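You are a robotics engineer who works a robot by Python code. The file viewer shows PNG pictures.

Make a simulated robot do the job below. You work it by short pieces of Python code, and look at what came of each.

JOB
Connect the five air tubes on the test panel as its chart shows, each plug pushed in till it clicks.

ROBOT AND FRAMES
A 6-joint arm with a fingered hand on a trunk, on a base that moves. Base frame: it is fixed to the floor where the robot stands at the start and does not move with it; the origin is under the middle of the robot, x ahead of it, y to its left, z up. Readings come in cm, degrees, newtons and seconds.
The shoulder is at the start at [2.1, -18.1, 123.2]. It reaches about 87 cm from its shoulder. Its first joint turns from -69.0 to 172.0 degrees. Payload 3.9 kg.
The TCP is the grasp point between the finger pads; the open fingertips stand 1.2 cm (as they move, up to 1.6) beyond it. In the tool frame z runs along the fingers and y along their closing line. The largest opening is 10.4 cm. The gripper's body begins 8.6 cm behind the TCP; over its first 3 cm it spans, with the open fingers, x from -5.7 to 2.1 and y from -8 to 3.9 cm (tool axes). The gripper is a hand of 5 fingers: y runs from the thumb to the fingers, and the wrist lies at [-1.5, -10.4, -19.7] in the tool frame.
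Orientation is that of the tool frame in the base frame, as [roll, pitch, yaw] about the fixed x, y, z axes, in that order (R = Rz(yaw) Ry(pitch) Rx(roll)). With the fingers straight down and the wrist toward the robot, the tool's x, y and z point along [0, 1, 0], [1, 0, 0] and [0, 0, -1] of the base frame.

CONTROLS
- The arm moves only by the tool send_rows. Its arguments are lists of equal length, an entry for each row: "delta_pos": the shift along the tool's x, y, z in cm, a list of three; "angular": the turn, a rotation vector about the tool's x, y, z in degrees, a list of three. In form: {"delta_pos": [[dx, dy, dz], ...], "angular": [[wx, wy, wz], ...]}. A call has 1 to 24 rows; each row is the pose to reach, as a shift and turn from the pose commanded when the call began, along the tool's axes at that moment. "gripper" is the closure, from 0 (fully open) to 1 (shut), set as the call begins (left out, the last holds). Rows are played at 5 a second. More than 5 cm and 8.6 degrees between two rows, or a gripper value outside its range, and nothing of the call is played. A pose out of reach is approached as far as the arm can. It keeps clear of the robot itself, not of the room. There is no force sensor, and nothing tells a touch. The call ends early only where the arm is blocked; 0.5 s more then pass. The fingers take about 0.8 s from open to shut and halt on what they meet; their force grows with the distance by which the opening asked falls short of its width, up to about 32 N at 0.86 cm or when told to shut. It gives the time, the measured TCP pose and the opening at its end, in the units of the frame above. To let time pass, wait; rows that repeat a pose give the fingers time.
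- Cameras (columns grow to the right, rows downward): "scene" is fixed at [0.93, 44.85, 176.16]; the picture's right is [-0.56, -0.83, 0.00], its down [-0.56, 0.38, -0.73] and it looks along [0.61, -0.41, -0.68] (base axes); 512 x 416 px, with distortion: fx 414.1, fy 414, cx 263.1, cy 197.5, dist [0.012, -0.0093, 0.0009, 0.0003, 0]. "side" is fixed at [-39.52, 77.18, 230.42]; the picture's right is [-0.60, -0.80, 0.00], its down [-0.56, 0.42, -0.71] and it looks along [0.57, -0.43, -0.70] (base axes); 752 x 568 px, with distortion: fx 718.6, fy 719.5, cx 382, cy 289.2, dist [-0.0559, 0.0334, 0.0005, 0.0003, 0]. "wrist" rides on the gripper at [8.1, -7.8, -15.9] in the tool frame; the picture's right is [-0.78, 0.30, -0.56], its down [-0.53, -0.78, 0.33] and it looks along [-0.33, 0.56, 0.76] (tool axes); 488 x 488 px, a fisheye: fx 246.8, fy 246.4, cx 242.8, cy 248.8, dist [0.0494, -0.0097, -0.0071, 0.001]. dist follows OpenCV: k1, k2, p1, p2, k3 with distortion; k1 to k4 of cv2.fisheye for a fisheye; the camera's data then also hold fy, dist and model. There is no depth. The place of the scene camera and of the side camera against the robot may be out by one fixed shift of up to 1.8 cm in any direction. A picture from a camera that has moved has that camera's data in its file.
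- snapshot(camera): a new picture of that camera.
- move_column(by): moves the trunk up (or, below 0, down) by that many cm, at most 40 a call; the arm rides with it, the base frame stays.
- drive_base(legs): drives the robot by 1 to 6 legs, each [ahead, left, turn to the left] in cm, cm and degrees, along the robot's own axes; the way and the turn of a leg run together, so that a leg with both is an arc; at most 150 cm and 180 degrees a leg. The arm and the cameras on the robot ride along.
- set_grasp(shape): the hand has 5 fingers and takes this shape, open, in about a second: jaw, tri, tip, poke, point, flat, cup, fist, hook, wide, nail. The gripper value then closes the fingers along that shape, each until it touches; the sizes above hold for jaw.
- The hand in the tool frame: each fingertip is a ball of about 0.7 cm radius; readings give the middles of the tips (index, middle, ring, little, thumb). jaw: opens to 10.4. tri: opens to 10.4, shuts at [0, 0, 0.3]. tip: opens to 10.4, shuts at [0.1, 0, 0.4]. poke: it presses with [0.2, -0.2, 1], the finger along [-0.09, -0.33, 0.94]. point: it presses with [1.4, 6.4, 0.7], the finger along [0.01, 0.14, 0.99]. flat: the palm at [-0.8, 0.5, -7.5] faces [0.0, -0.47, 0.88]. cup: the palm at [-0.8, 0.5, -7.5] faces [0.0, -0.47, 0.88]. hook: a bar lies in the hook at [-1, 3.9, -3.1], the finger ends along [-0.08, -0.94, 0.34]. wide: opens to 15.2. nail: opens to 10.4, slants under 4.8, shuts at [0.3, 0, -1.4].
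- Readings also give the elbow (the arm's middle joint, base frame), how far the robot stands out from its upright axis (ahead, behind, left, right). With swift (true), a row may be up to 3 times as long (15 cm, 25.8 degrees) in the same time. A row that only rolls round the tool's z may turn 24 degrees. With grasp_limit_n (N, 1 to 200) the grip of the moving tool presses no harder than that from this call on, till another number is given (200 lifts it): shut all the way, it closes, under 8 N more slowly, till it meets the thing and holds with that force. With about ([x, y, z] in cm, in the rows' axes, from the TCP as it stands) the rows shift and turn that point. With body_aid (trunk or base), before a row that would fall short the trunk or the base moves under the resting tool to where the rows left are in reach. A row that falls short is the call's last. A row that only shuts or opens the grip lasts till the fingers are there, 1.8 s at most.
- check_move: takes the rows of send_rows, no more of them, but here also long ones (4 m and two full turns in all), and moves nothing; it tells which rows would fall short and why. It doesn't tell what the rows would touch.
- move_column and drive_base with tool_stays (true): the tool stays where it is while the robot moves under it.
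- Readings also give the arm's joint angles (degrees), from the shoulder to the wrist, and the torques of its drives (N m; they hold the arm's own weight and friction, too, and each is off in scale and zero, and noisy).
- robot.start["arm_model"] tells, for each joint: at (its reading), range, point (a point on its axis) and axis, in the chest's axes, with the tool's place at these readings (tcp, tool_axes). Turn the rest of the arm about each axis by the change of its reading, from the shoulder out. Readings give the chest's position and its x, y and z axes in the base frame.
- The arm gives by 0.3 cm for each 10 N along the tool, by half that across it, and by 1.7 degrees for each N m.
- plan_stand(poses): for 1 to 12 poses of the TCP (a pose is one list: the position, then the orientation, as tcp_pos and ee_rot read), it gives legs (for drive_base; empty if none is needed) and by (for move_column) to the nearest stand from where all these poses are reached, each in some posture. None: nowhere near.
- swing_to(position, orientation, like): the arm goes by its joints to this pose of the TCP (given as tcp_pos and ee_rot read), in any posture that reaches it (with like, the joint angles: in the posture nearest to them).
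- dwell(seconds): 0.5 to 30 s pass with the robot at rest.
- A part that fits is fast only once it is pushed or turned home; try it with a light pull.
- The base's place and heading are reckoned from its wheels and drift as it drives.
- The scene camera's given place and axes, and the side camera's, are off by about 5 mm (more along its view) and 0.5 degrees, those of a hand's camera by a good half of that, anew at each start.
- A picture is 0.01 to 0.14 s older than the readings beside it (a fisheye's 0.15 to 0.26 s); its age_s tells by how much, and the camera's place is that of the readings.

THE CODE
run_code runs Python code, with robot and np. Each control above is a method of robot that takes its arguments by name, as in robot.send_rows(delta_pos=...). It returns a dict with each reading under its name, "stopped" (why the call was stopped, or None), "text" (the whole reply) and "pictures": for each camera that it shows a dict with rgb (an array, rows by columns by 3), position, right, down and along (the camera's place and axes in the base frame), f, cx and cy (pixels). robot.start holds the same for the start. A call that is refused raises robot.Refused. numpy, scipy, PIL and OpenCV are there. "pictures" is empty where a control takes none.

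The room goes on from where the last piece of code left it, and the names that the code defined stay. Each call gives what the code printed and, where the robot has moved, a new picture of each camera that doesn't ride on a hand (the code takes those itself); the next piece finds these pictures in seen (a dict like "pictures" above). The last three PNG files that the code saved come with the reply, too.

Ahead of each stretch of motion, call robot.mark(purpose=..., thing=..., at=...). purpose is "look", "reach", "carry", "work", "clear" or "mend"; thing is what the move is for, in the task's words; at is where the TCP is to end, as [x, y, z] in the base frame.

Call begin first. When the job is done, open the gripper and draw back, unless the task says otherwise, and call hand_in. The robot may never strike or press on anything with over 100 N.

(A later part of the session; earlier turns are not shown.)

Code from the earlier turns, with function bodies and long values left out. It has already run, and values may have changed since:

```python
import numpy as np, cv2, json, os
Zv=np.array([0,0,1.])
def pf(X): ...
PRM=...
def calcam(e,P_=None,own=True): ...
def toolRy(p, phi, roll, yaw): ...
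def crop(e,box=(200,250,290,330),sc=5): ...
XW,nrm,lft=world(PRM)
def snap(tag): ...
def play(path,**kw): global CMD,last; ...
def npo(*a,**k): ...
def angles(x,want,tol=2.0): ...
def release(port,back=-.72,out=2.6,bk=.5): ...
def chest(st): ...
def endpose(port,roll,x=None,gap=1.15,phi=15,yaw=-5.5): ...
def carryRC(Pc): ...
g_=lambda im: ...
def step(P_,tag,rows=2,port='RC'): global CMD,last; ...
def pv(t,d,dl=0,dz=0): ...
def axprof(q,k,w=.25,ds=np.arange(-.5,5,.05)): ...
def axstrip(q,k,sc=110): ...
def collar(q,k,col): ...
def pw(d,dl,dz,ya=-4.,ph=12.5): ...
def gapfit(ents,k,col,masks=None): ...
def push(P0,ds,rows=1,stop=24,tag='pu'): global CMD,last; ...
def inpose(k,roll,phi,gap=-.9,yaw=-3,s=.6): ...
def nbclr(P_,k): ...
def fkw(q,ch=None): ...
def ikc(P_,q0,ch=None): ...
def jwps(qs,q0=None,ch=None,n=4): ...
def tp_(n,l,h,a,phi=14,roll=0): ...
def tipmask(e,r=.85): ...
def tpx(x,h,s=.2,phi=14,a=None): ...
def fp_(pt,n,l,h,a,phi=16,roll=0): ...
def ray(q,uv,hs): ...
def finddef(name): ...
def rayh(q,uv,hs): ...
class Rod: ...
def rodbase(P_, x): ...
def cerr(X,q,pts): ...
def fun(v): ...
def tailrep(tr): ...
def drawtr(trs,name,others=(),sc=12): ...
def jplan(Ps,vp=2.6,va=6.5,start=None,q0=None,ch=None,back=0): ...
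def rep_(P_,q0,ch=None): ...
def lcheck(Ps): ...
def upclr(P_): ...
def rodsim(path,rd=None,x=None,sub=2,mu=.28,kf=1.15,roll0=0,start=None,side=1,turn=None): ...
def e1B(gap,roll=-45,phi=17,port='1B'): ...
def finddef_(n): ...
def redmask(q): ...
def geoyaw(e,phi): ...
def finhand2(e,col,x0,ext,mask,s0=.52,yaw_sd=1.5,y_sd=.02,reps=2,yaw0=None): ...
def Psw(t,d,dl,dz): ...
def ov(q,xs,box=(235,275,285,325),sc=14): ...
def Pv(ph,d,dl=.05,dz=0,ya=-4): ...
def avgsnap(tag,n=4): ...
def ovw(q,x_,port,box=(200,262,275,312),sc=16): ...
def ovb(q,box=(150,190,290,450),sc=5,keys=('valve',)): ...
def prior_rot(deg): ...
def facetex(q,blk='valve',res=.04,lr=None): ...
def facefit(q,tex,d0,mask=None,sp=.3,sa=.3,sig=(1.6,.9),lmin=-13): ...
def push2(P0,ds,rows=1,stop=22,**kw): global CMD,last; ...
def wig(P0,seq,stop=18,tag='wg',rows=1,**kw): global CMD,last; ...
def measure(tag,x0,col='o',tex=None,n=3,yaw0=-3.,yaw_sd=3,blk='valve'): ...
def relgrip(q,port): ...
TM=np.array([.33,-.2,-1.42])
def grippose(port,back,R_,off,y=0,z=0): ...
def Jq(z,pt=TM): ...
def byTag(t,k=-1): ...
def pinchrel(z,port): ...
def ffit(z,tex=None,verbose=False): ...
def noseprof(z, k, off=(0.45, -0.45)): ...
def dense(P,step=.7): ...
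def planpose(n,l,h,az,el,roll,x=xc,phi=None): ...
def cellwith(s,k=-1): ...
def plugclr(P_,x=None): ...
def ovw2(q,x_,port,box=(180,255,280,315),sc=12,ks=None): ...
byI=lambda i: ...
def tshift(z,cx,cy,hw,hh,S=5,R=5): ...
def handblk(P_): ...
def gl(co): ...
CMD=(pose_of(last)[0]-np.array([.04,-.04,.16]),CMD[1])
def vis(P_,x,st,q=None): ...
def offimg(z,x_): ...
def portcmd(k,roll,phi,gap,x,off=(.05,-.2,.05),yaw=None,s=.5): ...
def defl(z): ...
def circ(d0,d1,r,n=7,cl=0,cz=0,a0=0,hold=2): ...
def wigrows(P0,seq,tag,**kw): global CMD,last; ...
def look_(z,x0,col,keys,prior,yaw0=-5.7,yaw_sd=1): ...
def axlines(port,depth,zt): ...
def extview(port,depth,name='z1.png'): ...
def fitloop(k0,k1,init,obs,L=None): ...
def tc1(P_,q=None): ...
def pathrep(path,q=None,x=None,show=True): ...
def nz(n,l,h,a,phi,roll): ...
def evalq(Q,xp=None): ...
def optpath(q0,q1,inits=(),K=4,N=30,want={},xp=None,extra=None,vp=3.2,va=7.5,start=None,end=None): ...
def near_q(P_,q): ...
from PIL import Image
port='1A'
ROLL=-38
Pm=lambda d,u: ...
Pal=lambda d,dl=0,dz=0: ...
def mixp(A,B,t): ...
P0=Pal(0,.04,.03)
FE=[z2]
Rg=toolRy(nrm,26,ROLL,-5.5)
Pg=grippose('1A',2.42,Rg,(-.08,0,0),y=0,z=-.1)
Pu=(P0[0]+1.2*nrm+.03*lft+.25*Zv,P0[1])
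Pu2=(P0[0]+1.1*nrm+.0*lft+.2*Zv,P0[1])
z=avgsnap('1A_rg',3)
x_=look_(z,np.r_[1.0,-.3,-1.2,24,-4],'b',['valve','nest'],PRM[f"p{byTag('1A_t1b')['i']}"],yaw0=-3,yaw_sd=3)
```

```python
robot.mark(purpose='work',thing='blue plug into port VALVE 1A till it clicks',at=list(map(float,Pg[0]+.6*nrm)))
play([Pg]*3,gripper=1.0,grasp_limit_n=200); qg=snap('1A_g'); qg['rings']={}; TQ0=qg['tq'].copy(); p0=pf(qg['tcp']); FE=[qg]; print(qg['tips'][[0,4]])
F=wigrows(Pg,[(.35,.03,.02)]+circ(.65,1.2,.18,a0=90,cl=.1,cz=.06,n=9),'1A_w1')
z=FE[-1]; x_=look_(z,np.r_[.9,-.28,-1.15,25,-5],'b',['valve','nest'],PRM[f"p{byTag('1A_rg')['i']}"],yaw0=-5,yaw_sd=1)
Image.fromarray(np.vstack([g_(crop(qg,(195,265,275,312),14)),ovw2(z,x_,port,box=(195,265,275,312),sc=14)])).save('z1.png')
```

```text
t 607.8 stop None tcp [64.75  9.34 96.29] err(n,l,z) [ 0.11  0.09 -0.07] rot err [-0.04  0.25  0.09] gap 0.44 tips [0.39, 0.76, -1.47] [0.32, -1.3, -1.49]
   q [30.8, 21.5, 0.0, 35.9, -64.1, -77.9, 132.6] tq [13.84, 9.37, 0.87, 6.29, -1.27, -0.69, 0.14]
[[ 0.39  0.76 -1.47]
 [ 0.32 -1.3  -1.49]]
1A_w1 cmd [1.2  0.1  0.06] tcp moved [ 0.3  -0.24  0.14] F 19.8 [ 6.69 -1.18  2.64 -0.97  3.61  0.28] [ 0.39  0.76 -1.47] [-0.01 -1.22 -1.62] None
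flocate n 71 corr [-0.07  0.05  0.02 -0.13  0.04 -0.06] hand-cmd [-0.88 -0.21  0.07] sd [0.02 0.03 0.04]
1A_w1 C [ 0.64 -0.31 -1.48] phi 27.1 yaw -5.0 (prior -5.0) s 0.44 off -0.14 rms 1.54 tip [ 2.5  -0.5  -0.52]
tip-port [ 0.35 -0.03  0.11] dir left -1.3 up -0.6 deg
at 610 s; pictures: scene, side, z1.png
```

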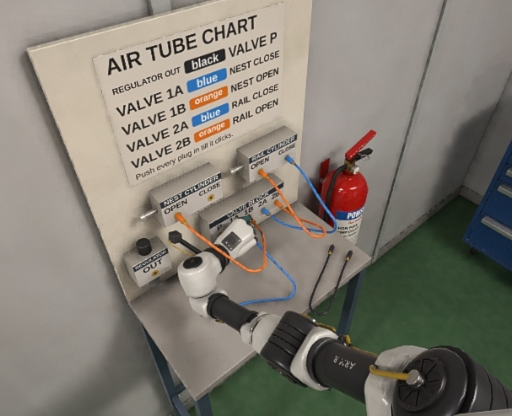

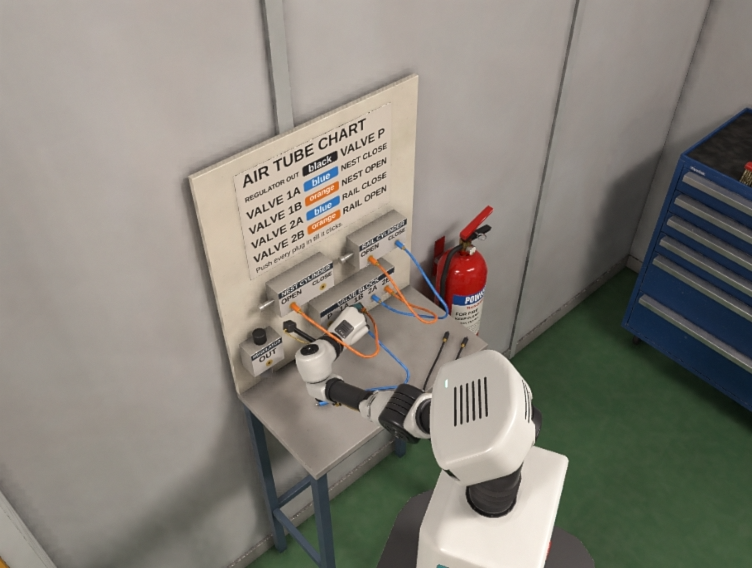

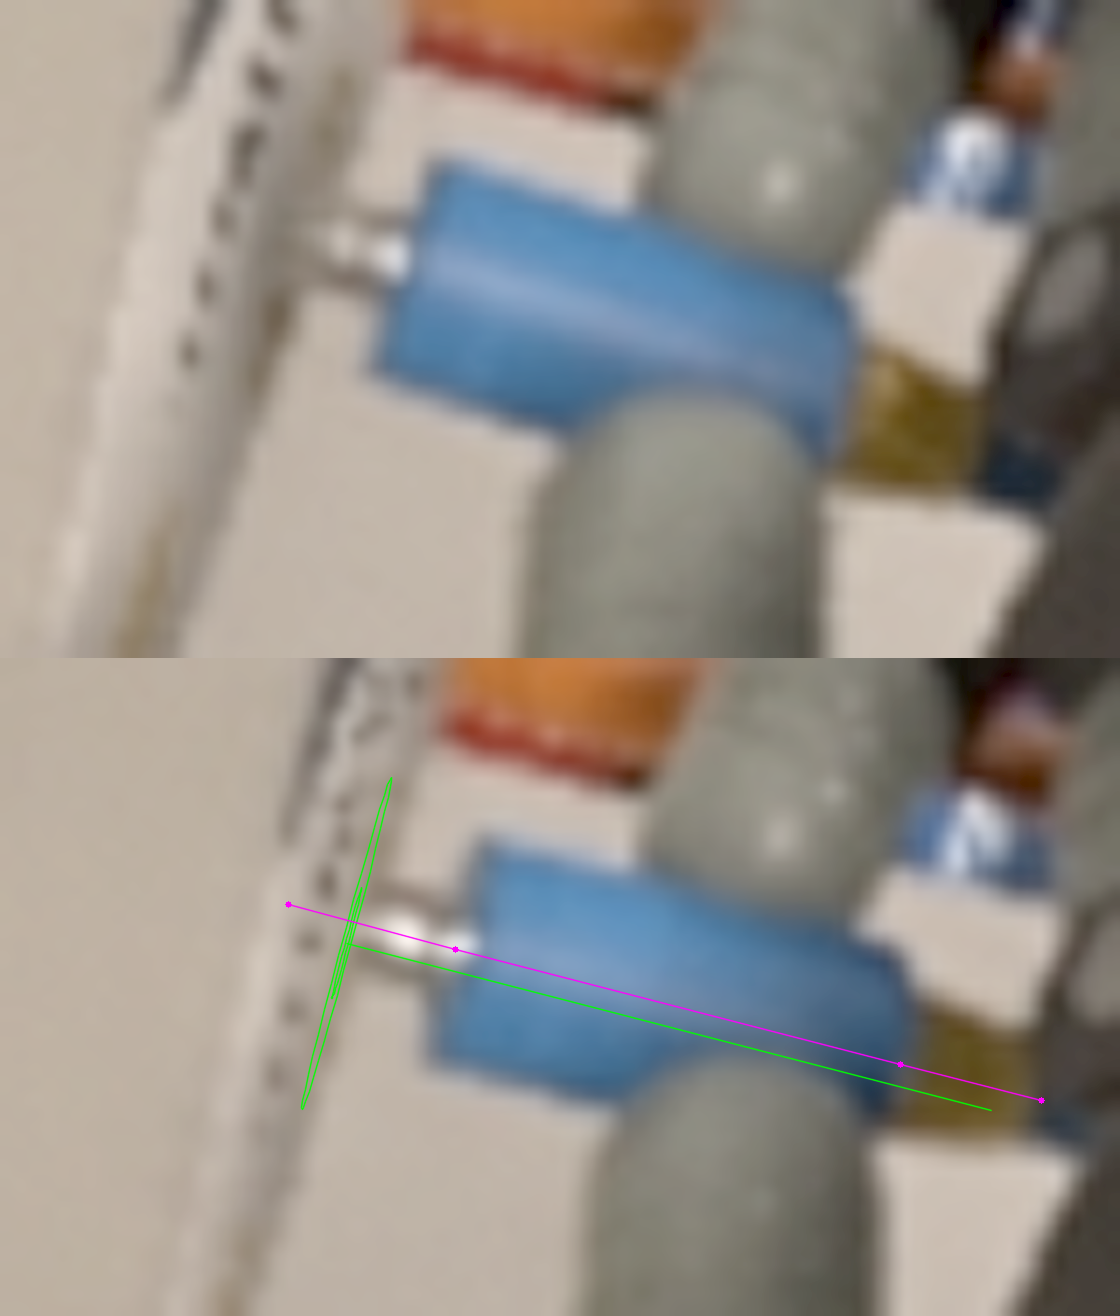

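```python
u_=np.array([.9,.43]); v_=np.array([-.43,.9]); seq=[]
for i in range(12):
    c=np.array([.1,.06])+u_*(.08+.34*i/11)+v_*.14*[1,0,-1,0][i%4]; seq.append((1.2+.1*i/11,c[0],c[1]))
seq+=[seq[-1]]*2
F=wigrows(Pg,seq,'1A_w2')
z=FE[-1]; x_=look_(z,x_,'b',['valve','nest'],PRM[f"p{byTag('1A_rg')['i']}"],yaw0=-5,yaw_sd=1)
Image.fromarray(np.vstack([g_(crop(z,(195,265,275,312),14)),ovw2(z,x_,port,box=(195,265,275,312),sc=14)])).save('z1.png')
```

```text
1A_w2 cmd [1.3  0.48 0.24] tcp moved [0.77 0.08 0.31] F 15.4 [ 4.74 -3.8   2.46 -0.72  2.82  0.16] [ 0.41  0.82 -1.32] [-0.01 -1.22 -1.62] None
flocate n 40 corr [-0.17 -0.04 -0.03 -0.16 -0.13  0.08] hand-cmd [-0.55 -0.36  0.02] sd [0.03 0.03 0.04]
1A_w2 C [ 0.65 -0.3  -1.43] phi 25.3 yaw -5.3 (prior -5.0) s 0.43 off -0.16 rms 1.58 tip [ 2.55 -0.49 -0.54]
tip-port [0.81 0.22 0.28] dir left 0.1 up 0.8 deg
at 613 s; pictures: scene, side, z1.png
```

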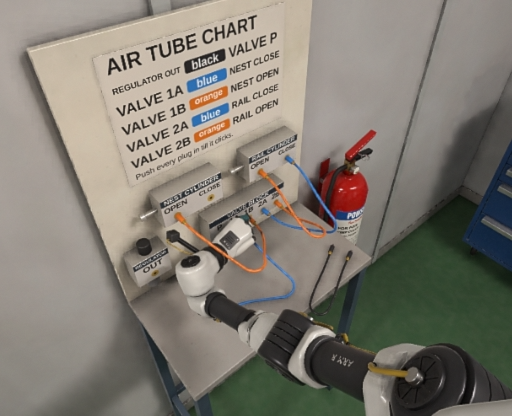

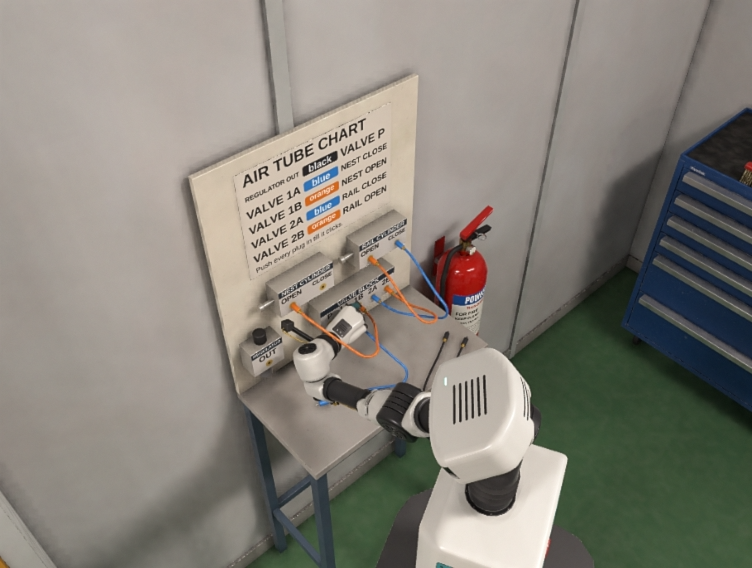

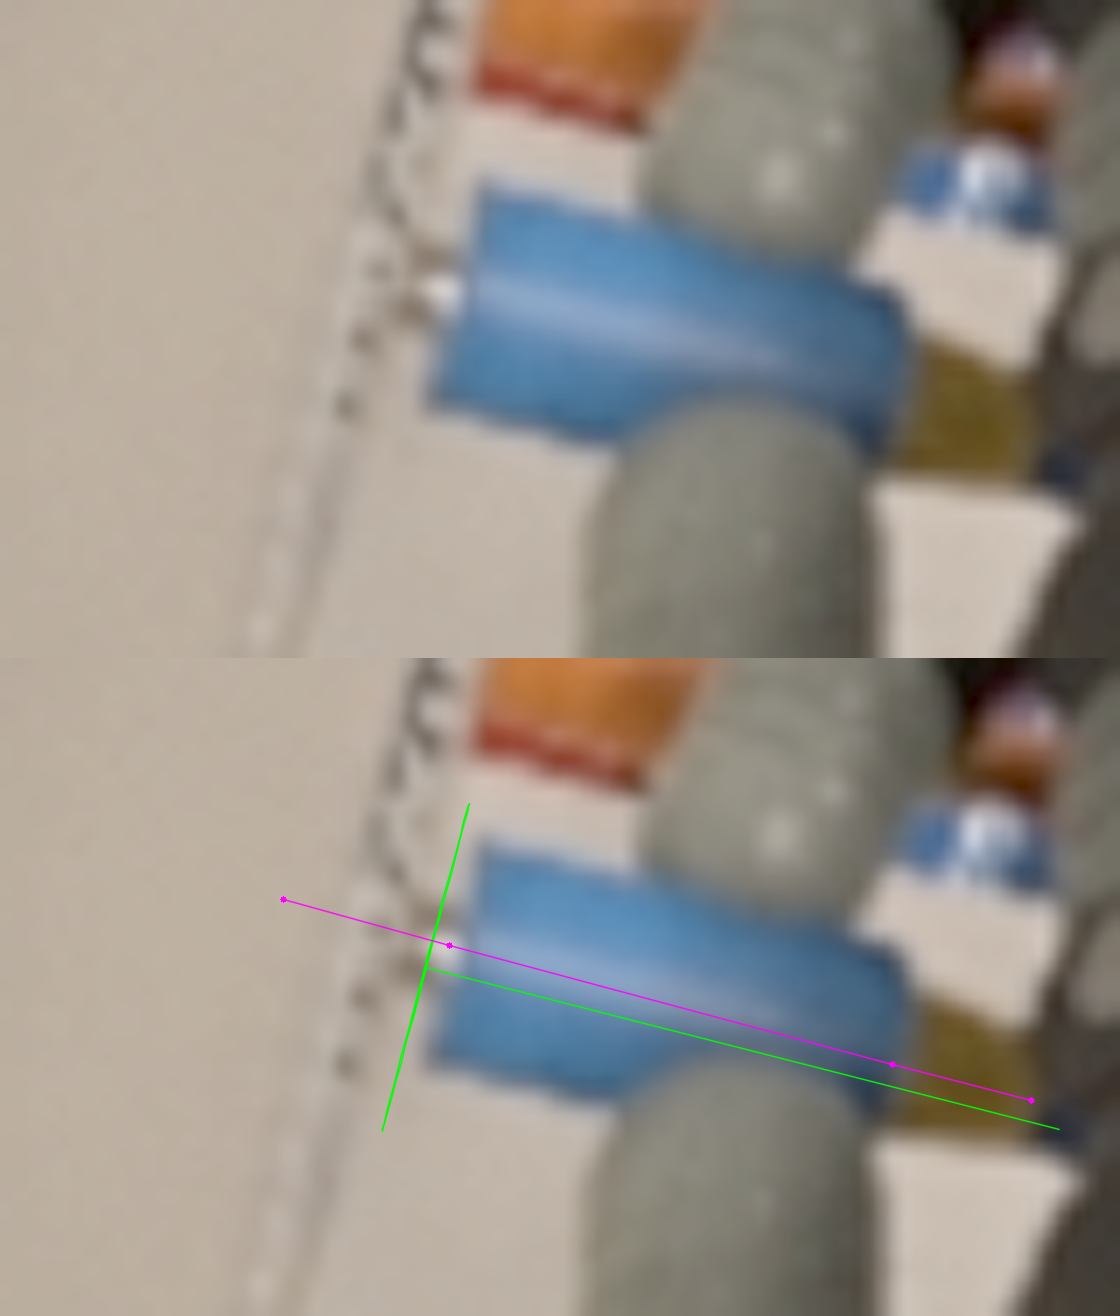

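```python
F=wigrows(Pg,circ(1.4,1.75,.17,a0=200,cl=.34,cz=.16,n=9),'1A_w3')
z=FE[-1]; x_=look_(z,x_,'b',['valve','nest'],PRM[f"p{byTag('1A_rg')['i']}"],yaw0=-5,yaw_sd=1)
Image.fromarray(np.vstack([g_(crop(z,(195,265,275,312),14)),ovw2(z,x_,port,box=(195,265,275,312),sc=14)])).save('z1.png')
```

```text
1A_w3 cmd [1.75 0.34 0.16] tcp moved [ 0.74 -0.05  0.35] F 19.8 [ 6.61 -1.12  2.41 -0.93  3.58  0.31] [ 0.41  0.82 -1.32] [-0.08 -1.13 -1.6 ] None
flocate n 47 corr [-0.03  0.1  -0.04 -0.08 -0.14  0.08] hand-cmd [-0.87 -0.21  0.11] sd [0.03 0.03 0.04]
1A_w3 C [ 0.6  -0.26 -1.39] phi 26.5 yaw -5.2 (prior -5.0) s 0.43 off -0.13 rms 1.64 tip [ 2.47 -0.45 -0.46]
tip-port [0.9  0.13 0.23] dir left -0.6 up -0.0 deg
at 616 s; pictures: scene, side, z1.png
```

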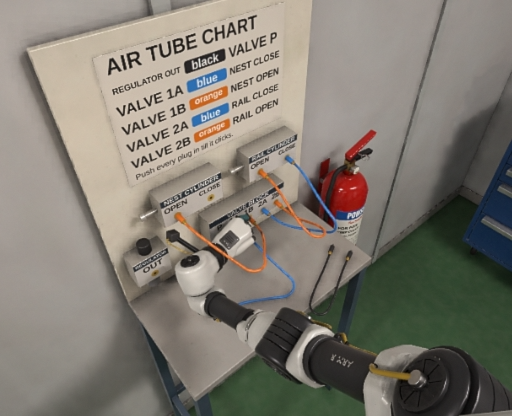

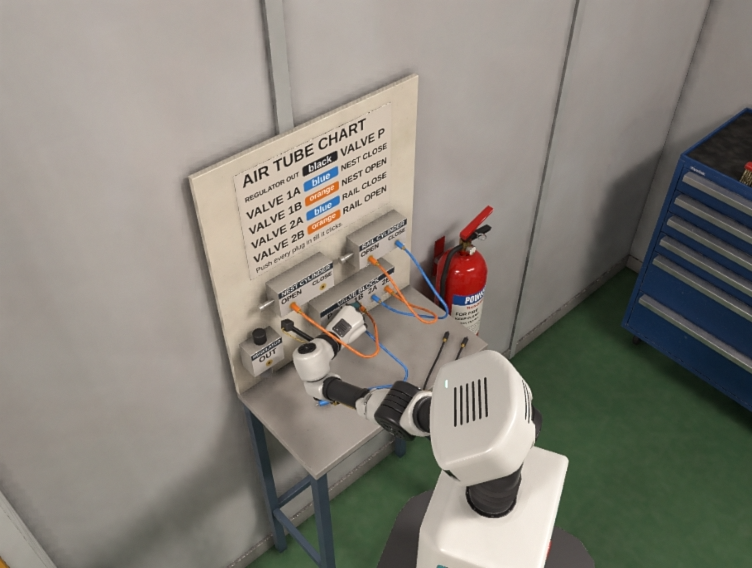

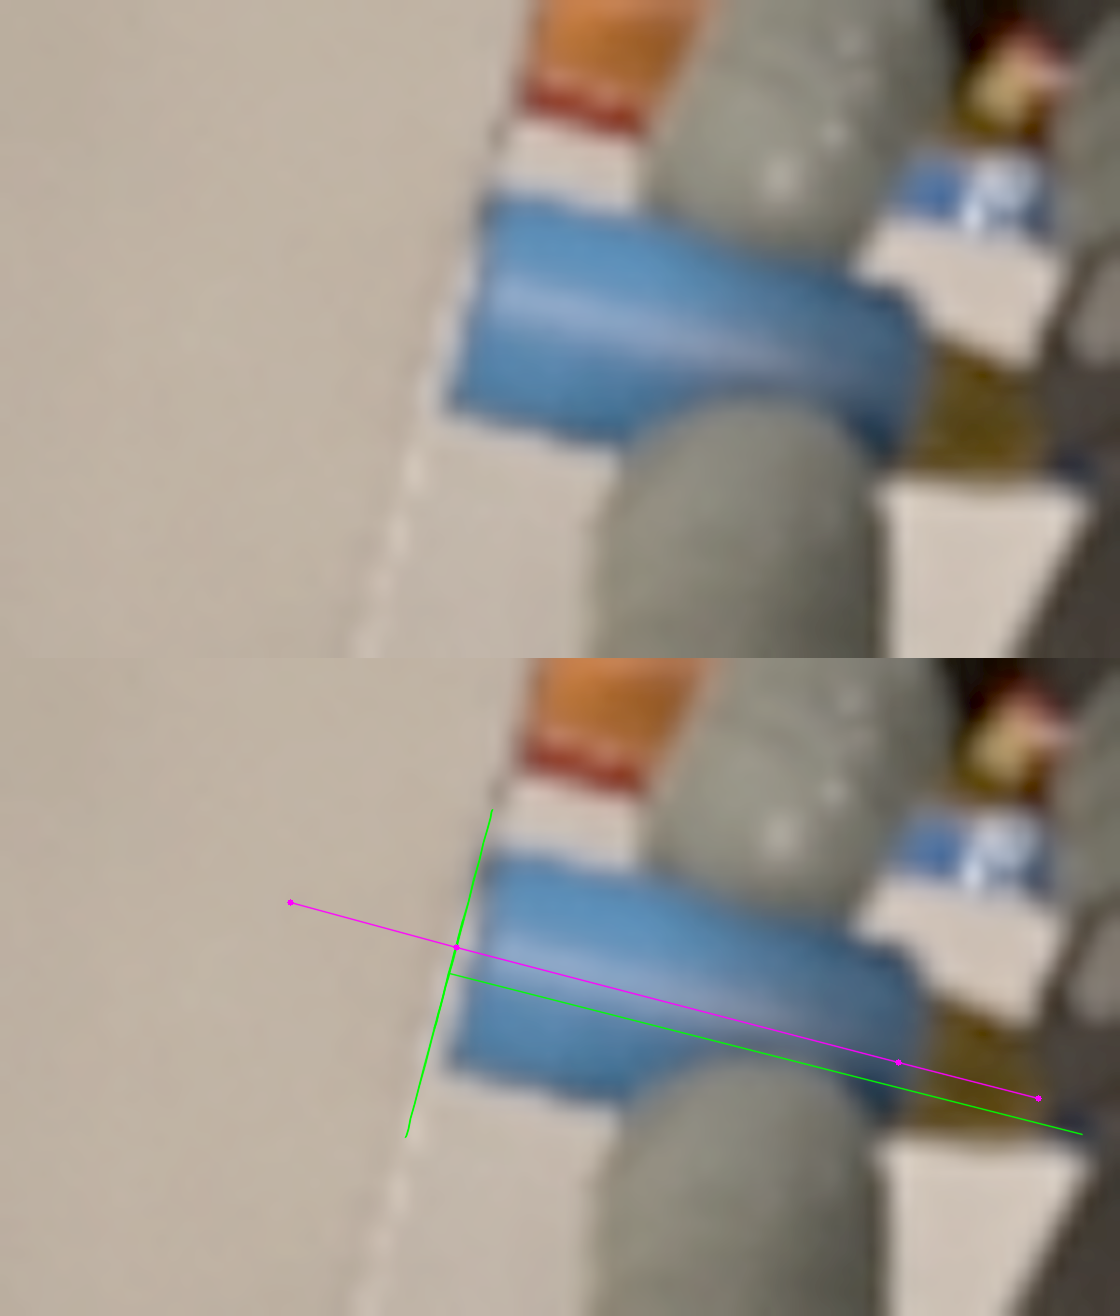

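```python
F=wigrows(Pg,[(1.25,.2,.12),(.8,.1,.08),(.45,.0,.06),(.3,-.03,.05),(.3,-.03,.05),(.3,-.03,.05)],'1A_pull')
z=avgsnap('1A_pull2',3); x_=look_(z,x_,'b',['valve','nest'],PRM[f"p{byTag('1A_rg')['i']}"],yaw0=-5,yaw_sd=1)
print({k:noseprof(z,k) for k in ('1A','1B','2A')})
Image.fromarray(np.vstack([g_(crop(z,(195,255,275,312),14)),ovw2(z,x_,port,box=(195,255,275,312),sc=14)])).save('z1.png')
```

```text
1A_pull cmd [ 0.3  -0.03  0.05] tcp moved [0.55 0.04 0.12] F -5.7 [-2.01 -0.58 -1.84  0.78 -1.05 -0.18] [ 0.41  0.82 -1.32] [ 0.14 -1.14 -1.52] None
flocate n 63 corr [-0.11 -0.03  0.11 -0.05 -0.02 -0.04] hand-cmd [0.24 0.14 0.12] sd [0.02 0.03 0.07]
1A_pull2 C [ 0.82 -0.28 -1.25] phi 21.6 yaw -5.1 (prior -5.0) s 0.58 off -0.04 rms 1.53 tip [ 2.76 -0.47 -0.48]
tip-port [0.81 0.2  0.25] dir left 2.5 up 3.6 deg
{'1A': [0.14, 0.14, 0.16], '1B': [0.1, 0.08, 0.08], '2A': [0.12, 0.16, 0.24]}
at 617 s; pictures: scene, side, z1.png
```

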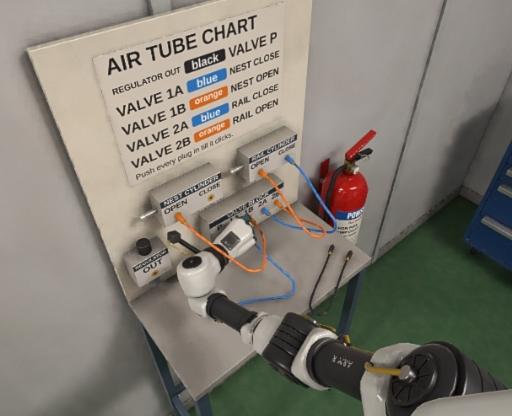

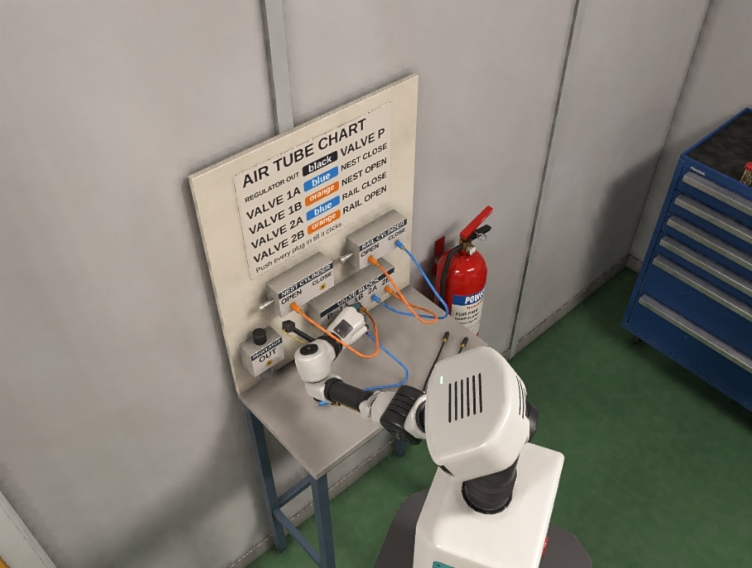

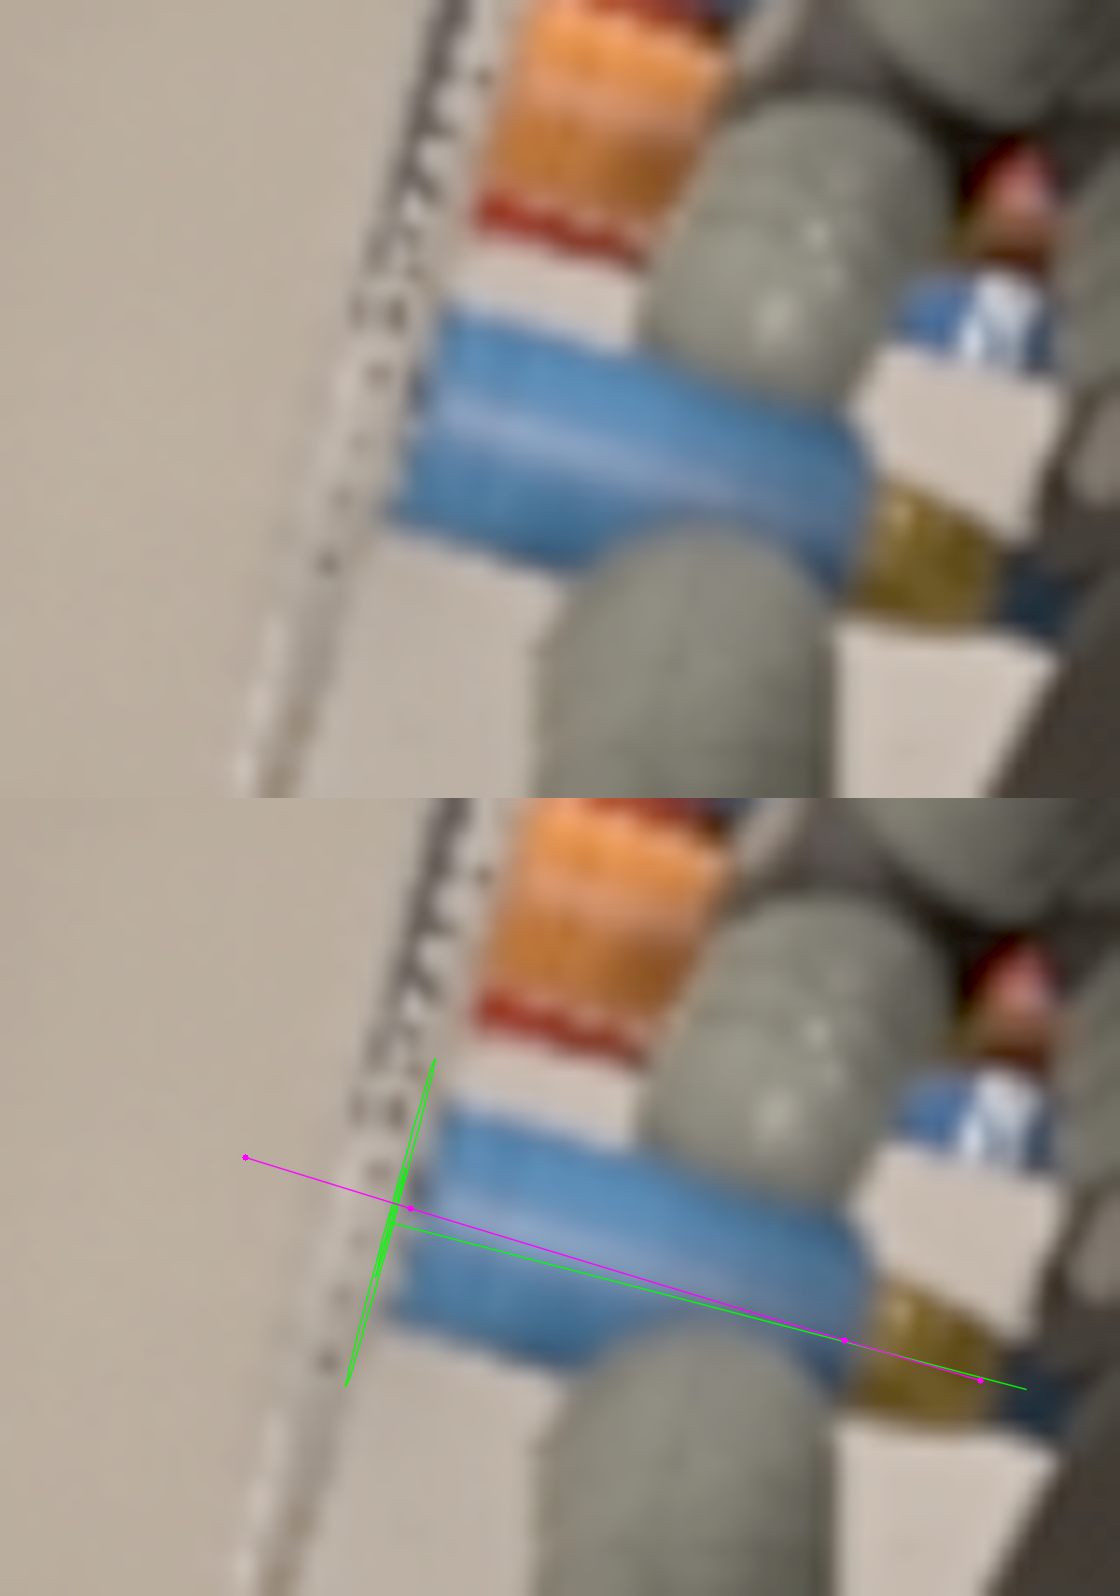

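```python
F=wigrows(Pg,circ(.24,.2,.16,a0=0,cl=-.02,cz=.08,n=6),'1A_pull3')
z=avgsnap('1A_pull4',4); x_=look_(z,x_,'b',['valve','nest'],PRM[f"p{byTag('1A_rg')['i']}"],yaw0=-5,yaw_sd=1)
print({k:noseprof(z,k) for k in ('1A','1B','2A')})
Image.fromarray(np.vstack([g_(crop(z,(195,255,275,312),14)),g_(crop(byTag('1B_pull2'),(195,255,275,312),14))])).save('z1.png')
```

```text
1A_pull3 cmd [ 0.2  -0.02  0.08] tcp moved [0.5  0.03 0.15] F -8.6 [-3.87  0.14 -2.1   0.93 -1.6  -0.23] [ 0.41  0.82 -1.32] [ 0.07 -1.14 -1.49] None
flocate n 63 corr [-0.12 -0.03  0.09 -0.05 -0.05 -0.06] hand-cmd [0.28 0.11 0.1 ] sd [0.02 0.03 0.07]
1A_pull4 C [ 0.82 -0.28 -1.17] phi 22.0 yaw -5.0 (prior -5.0) s 0.64 off -0.00 rms 1.48 tip [ 2.76 -0.46 -0.39]
tip-port [0.79 0.13 0.2 ] dir left 2.1 up 3.4 deg
{'1A': [0.18, 0.16, 0.14], '1B': [0.04, 0.08, 0.06], '2A': [0.1, 0.16, 0.24]}
at 619 s; pictures: scene, side, z1.png
```

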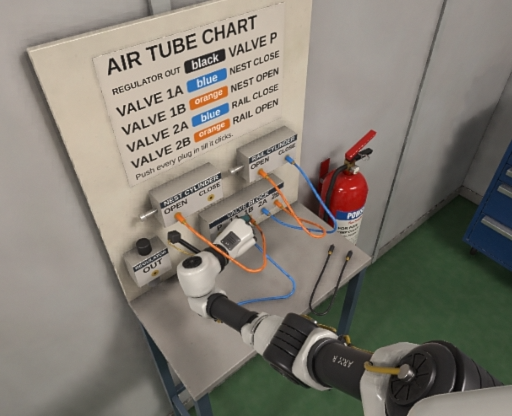

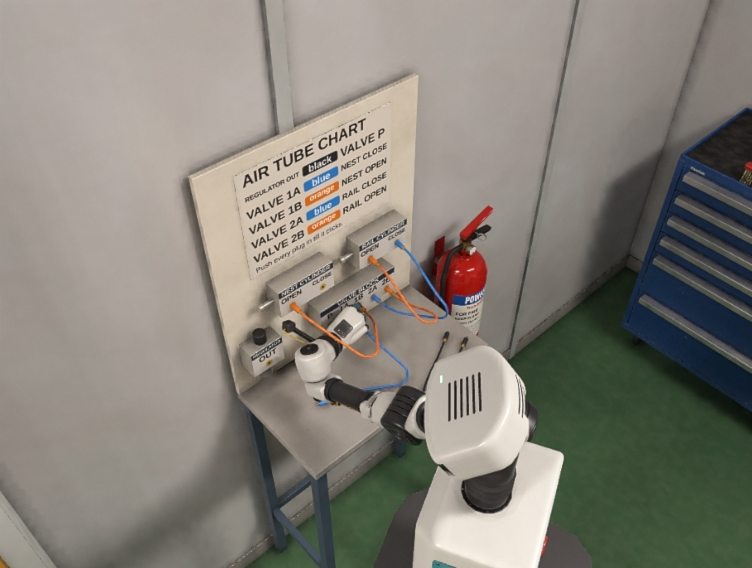

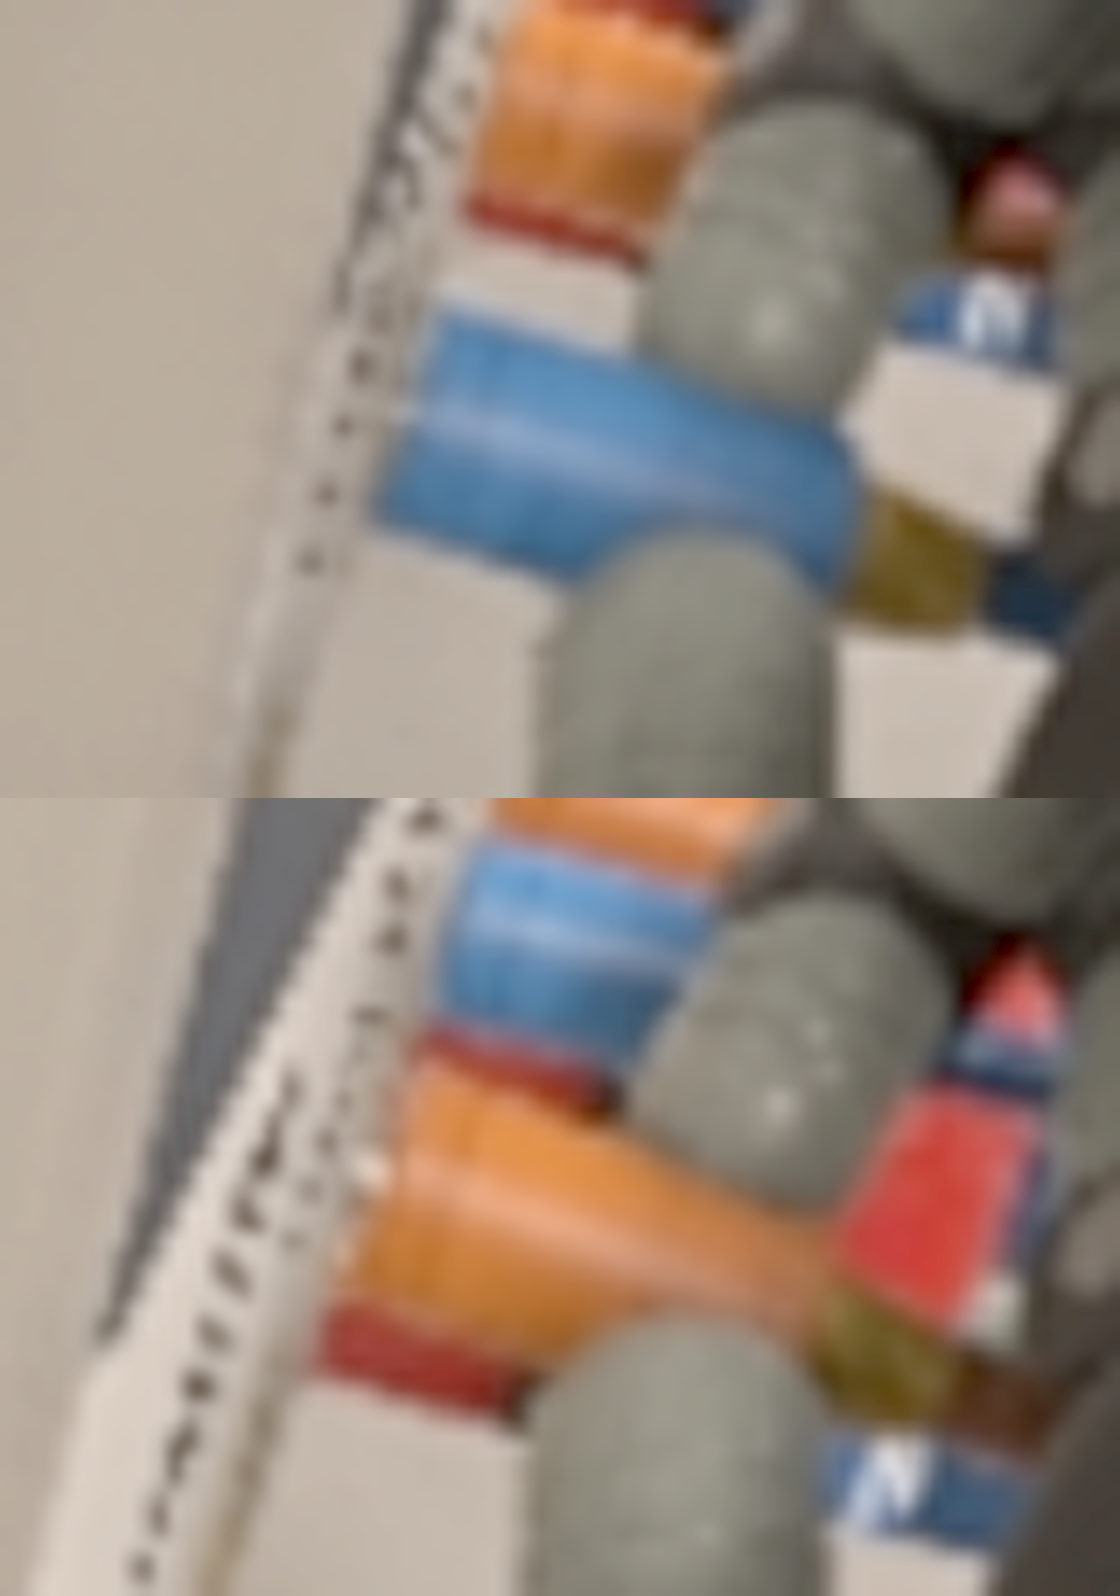

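```python
F=wigrows(Pg,[(.7,.1,.1),(1.2,.25,.15)]+circ(1.55,1.75,.16,a0=20,cl=.34,cz=.14,n=7,hold=1),'1A_w4')
F=wigrows(Pg,[(1.2,.2,.12)]+[(.62,.08,.08)]*4,'1A_un')
z=avgsnap('1A_un2',4); x_=look_(z,x_,'b',['valve','nest'],PRM[f"p{byTag('1A_rg')['i']}"],yaw0=-5,yaw_sd=1)
print({k:noseprof(z,k) for k in ('1A','1B','2A')})
Image.fromarray(np.vstack([g_(crop(z,(195,250,275,307),14)),g_(crop(byTag('1A_pull4'),(195,250,275,307),14))])).save('z1.png')
```

```text
1A_w4 cmd [1.75 0.34 0.14] tcp moved [0.93 0.   0.31] F 20.0 [ 5.89 -3.06  2.27 -0.72  3.61  0.19] [ 0.4   0.91 -1.26] [-0.23 -1.14 -1.55] None
1A_un cmd [0.62 0.08 0.08] tcp moved [0.59 0.04 0.19] F -1.1 [-1.51 -3.43 -1.32  0.76 -0.21 -0.23] [ 0.34  0.83 -1.32] [-0.2  -1.18 -1.53] None
flocate n 64 corr [ 0.02 -0.04  0.12 -0.04  0.03 -0.11] hand-cmd [0.05 0.   0.17] sd [0.03 0.03 0.07]
1A_un2 C [ 0.66 -0.29 -1.35] phi 27.3 yaw -4.8 (prior -5.0) s 0.57 off -0.20 rms 1.52 tip [ 2.52 -0.47 -0.39]
tip-port [0.77 0.06 0.18] dir left -1.5 up -0.6 deg
{'1A': [0.18, 0.2, 0.2], '1B': [0.14, 0.12, 0.16], '2A': [0.12, 0.18, 0.26]}
at 622 s; pictures: scene, side, z1.png
```

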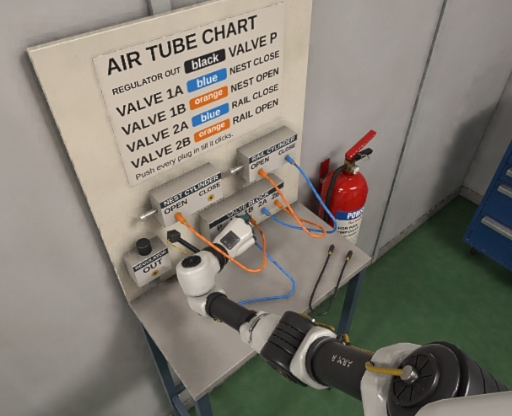

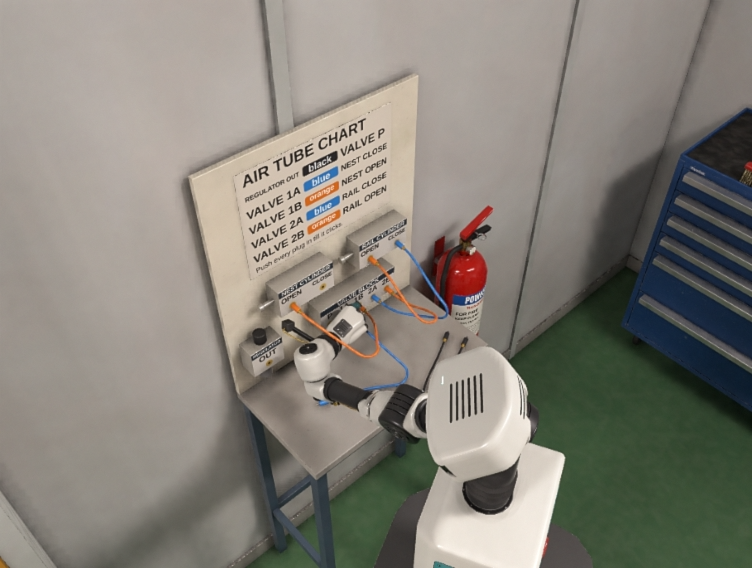

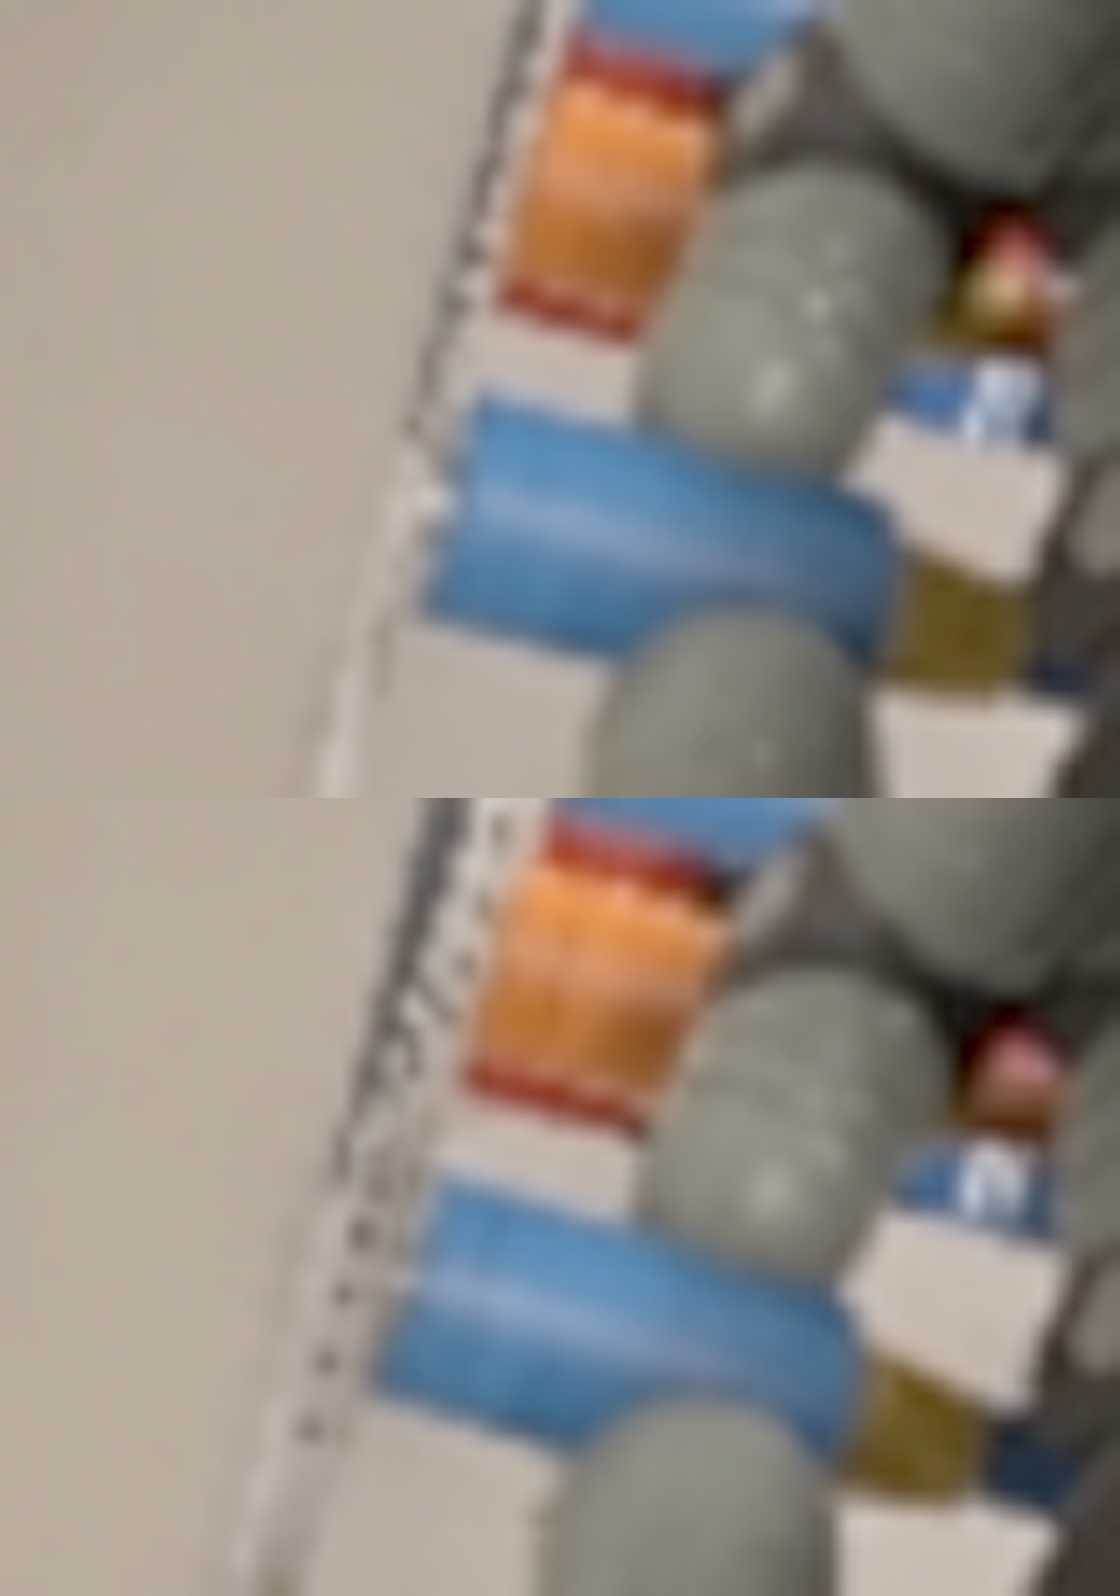

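```python
zs=[byI(326),byI(334),byI(339),byTag('1A_w2'),byTag('1A_w4'),byTag('1A_un2')]
ims=[]
for q in zs:
    im=g_(crop(q,(205,255,255,305),12)).copy(); cv2.putText(im,q['tag'],(10,30),0,1,(0,0,0),2); ims.append(im)
Image.fromarray(np.vstack([np.hstack(ims[:3]),np.hstack(ims[3:])])).save('z1.png')
for q in zs[:3]: print(q['tag'],{k:noseprof(q,k) for k in ('1B','2A')},pf(calcam(q)['position']).round(2))
for q in (byTag('1A_pull4'),zs[-1]):
    p_=PRM[f"p{q['i']}"].copy(); print(q['tag'],'floc cam',pf(calcam(q)['position']).round(2)); ffit(q,verbose=True); print({k:noseprof(q,k) for k in ('1A','1B','2A')},pf(calcam(q)['position']).round(2)); PRM[f"p{q['i']}"]=p_
```

```text
1B_rel {'1B': [0.18, 0.24, 0.18], '2A': [0.12, 0.12, 0.2]} [ -0.69   7.47 103.57]
1B_a {'1B': [0.06, 0.02, 0.08], '2A': [0.12, 0.1, 0.16]} [ -0.43   7.42 103.61]
1B_c {'1B': [0.08, 0.08, 0.06], '2A': [0.12, 0.12, 0.14]} [ -0.52   7.4  103.6 ]
1A_pull4 floc cam [ -0.26  11.31 105.9 ]
facefit corr [-0.06  0.06 -0.05  0.17  0.63 -0.11] rms 10.2 hand-cmd [ 0.22  0.25 -0.11] sd [0.04 0.13 0.12 0.35 0.27 0.13]
{'1A': [0.22, 0.2, 0.2], '1B': [0.16, 0.08, 0.12], '2A': [0.18, 0.14, 0.22]} [ -0.19  11.41 105.76]
1A_un2 floc cam [ -0.01  11.31 105.96]
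facefit corr [ 0.02 -0.19  0.01  0.08 -0.06  0.14] rms 9.0 hand-cmd [ 0.13 -0.13  0.03] sd [0.06 0.1  0.11 0.36 0.39 0.27]
{'1A': [0.12, 0.14, 0.14], '1B': [0.06, 0.02, 0.08], '2A': [0.02, 0.02, 0.12]} [ -0.02  11.17 105.85]
at 622 s; pictures: z1.png
```

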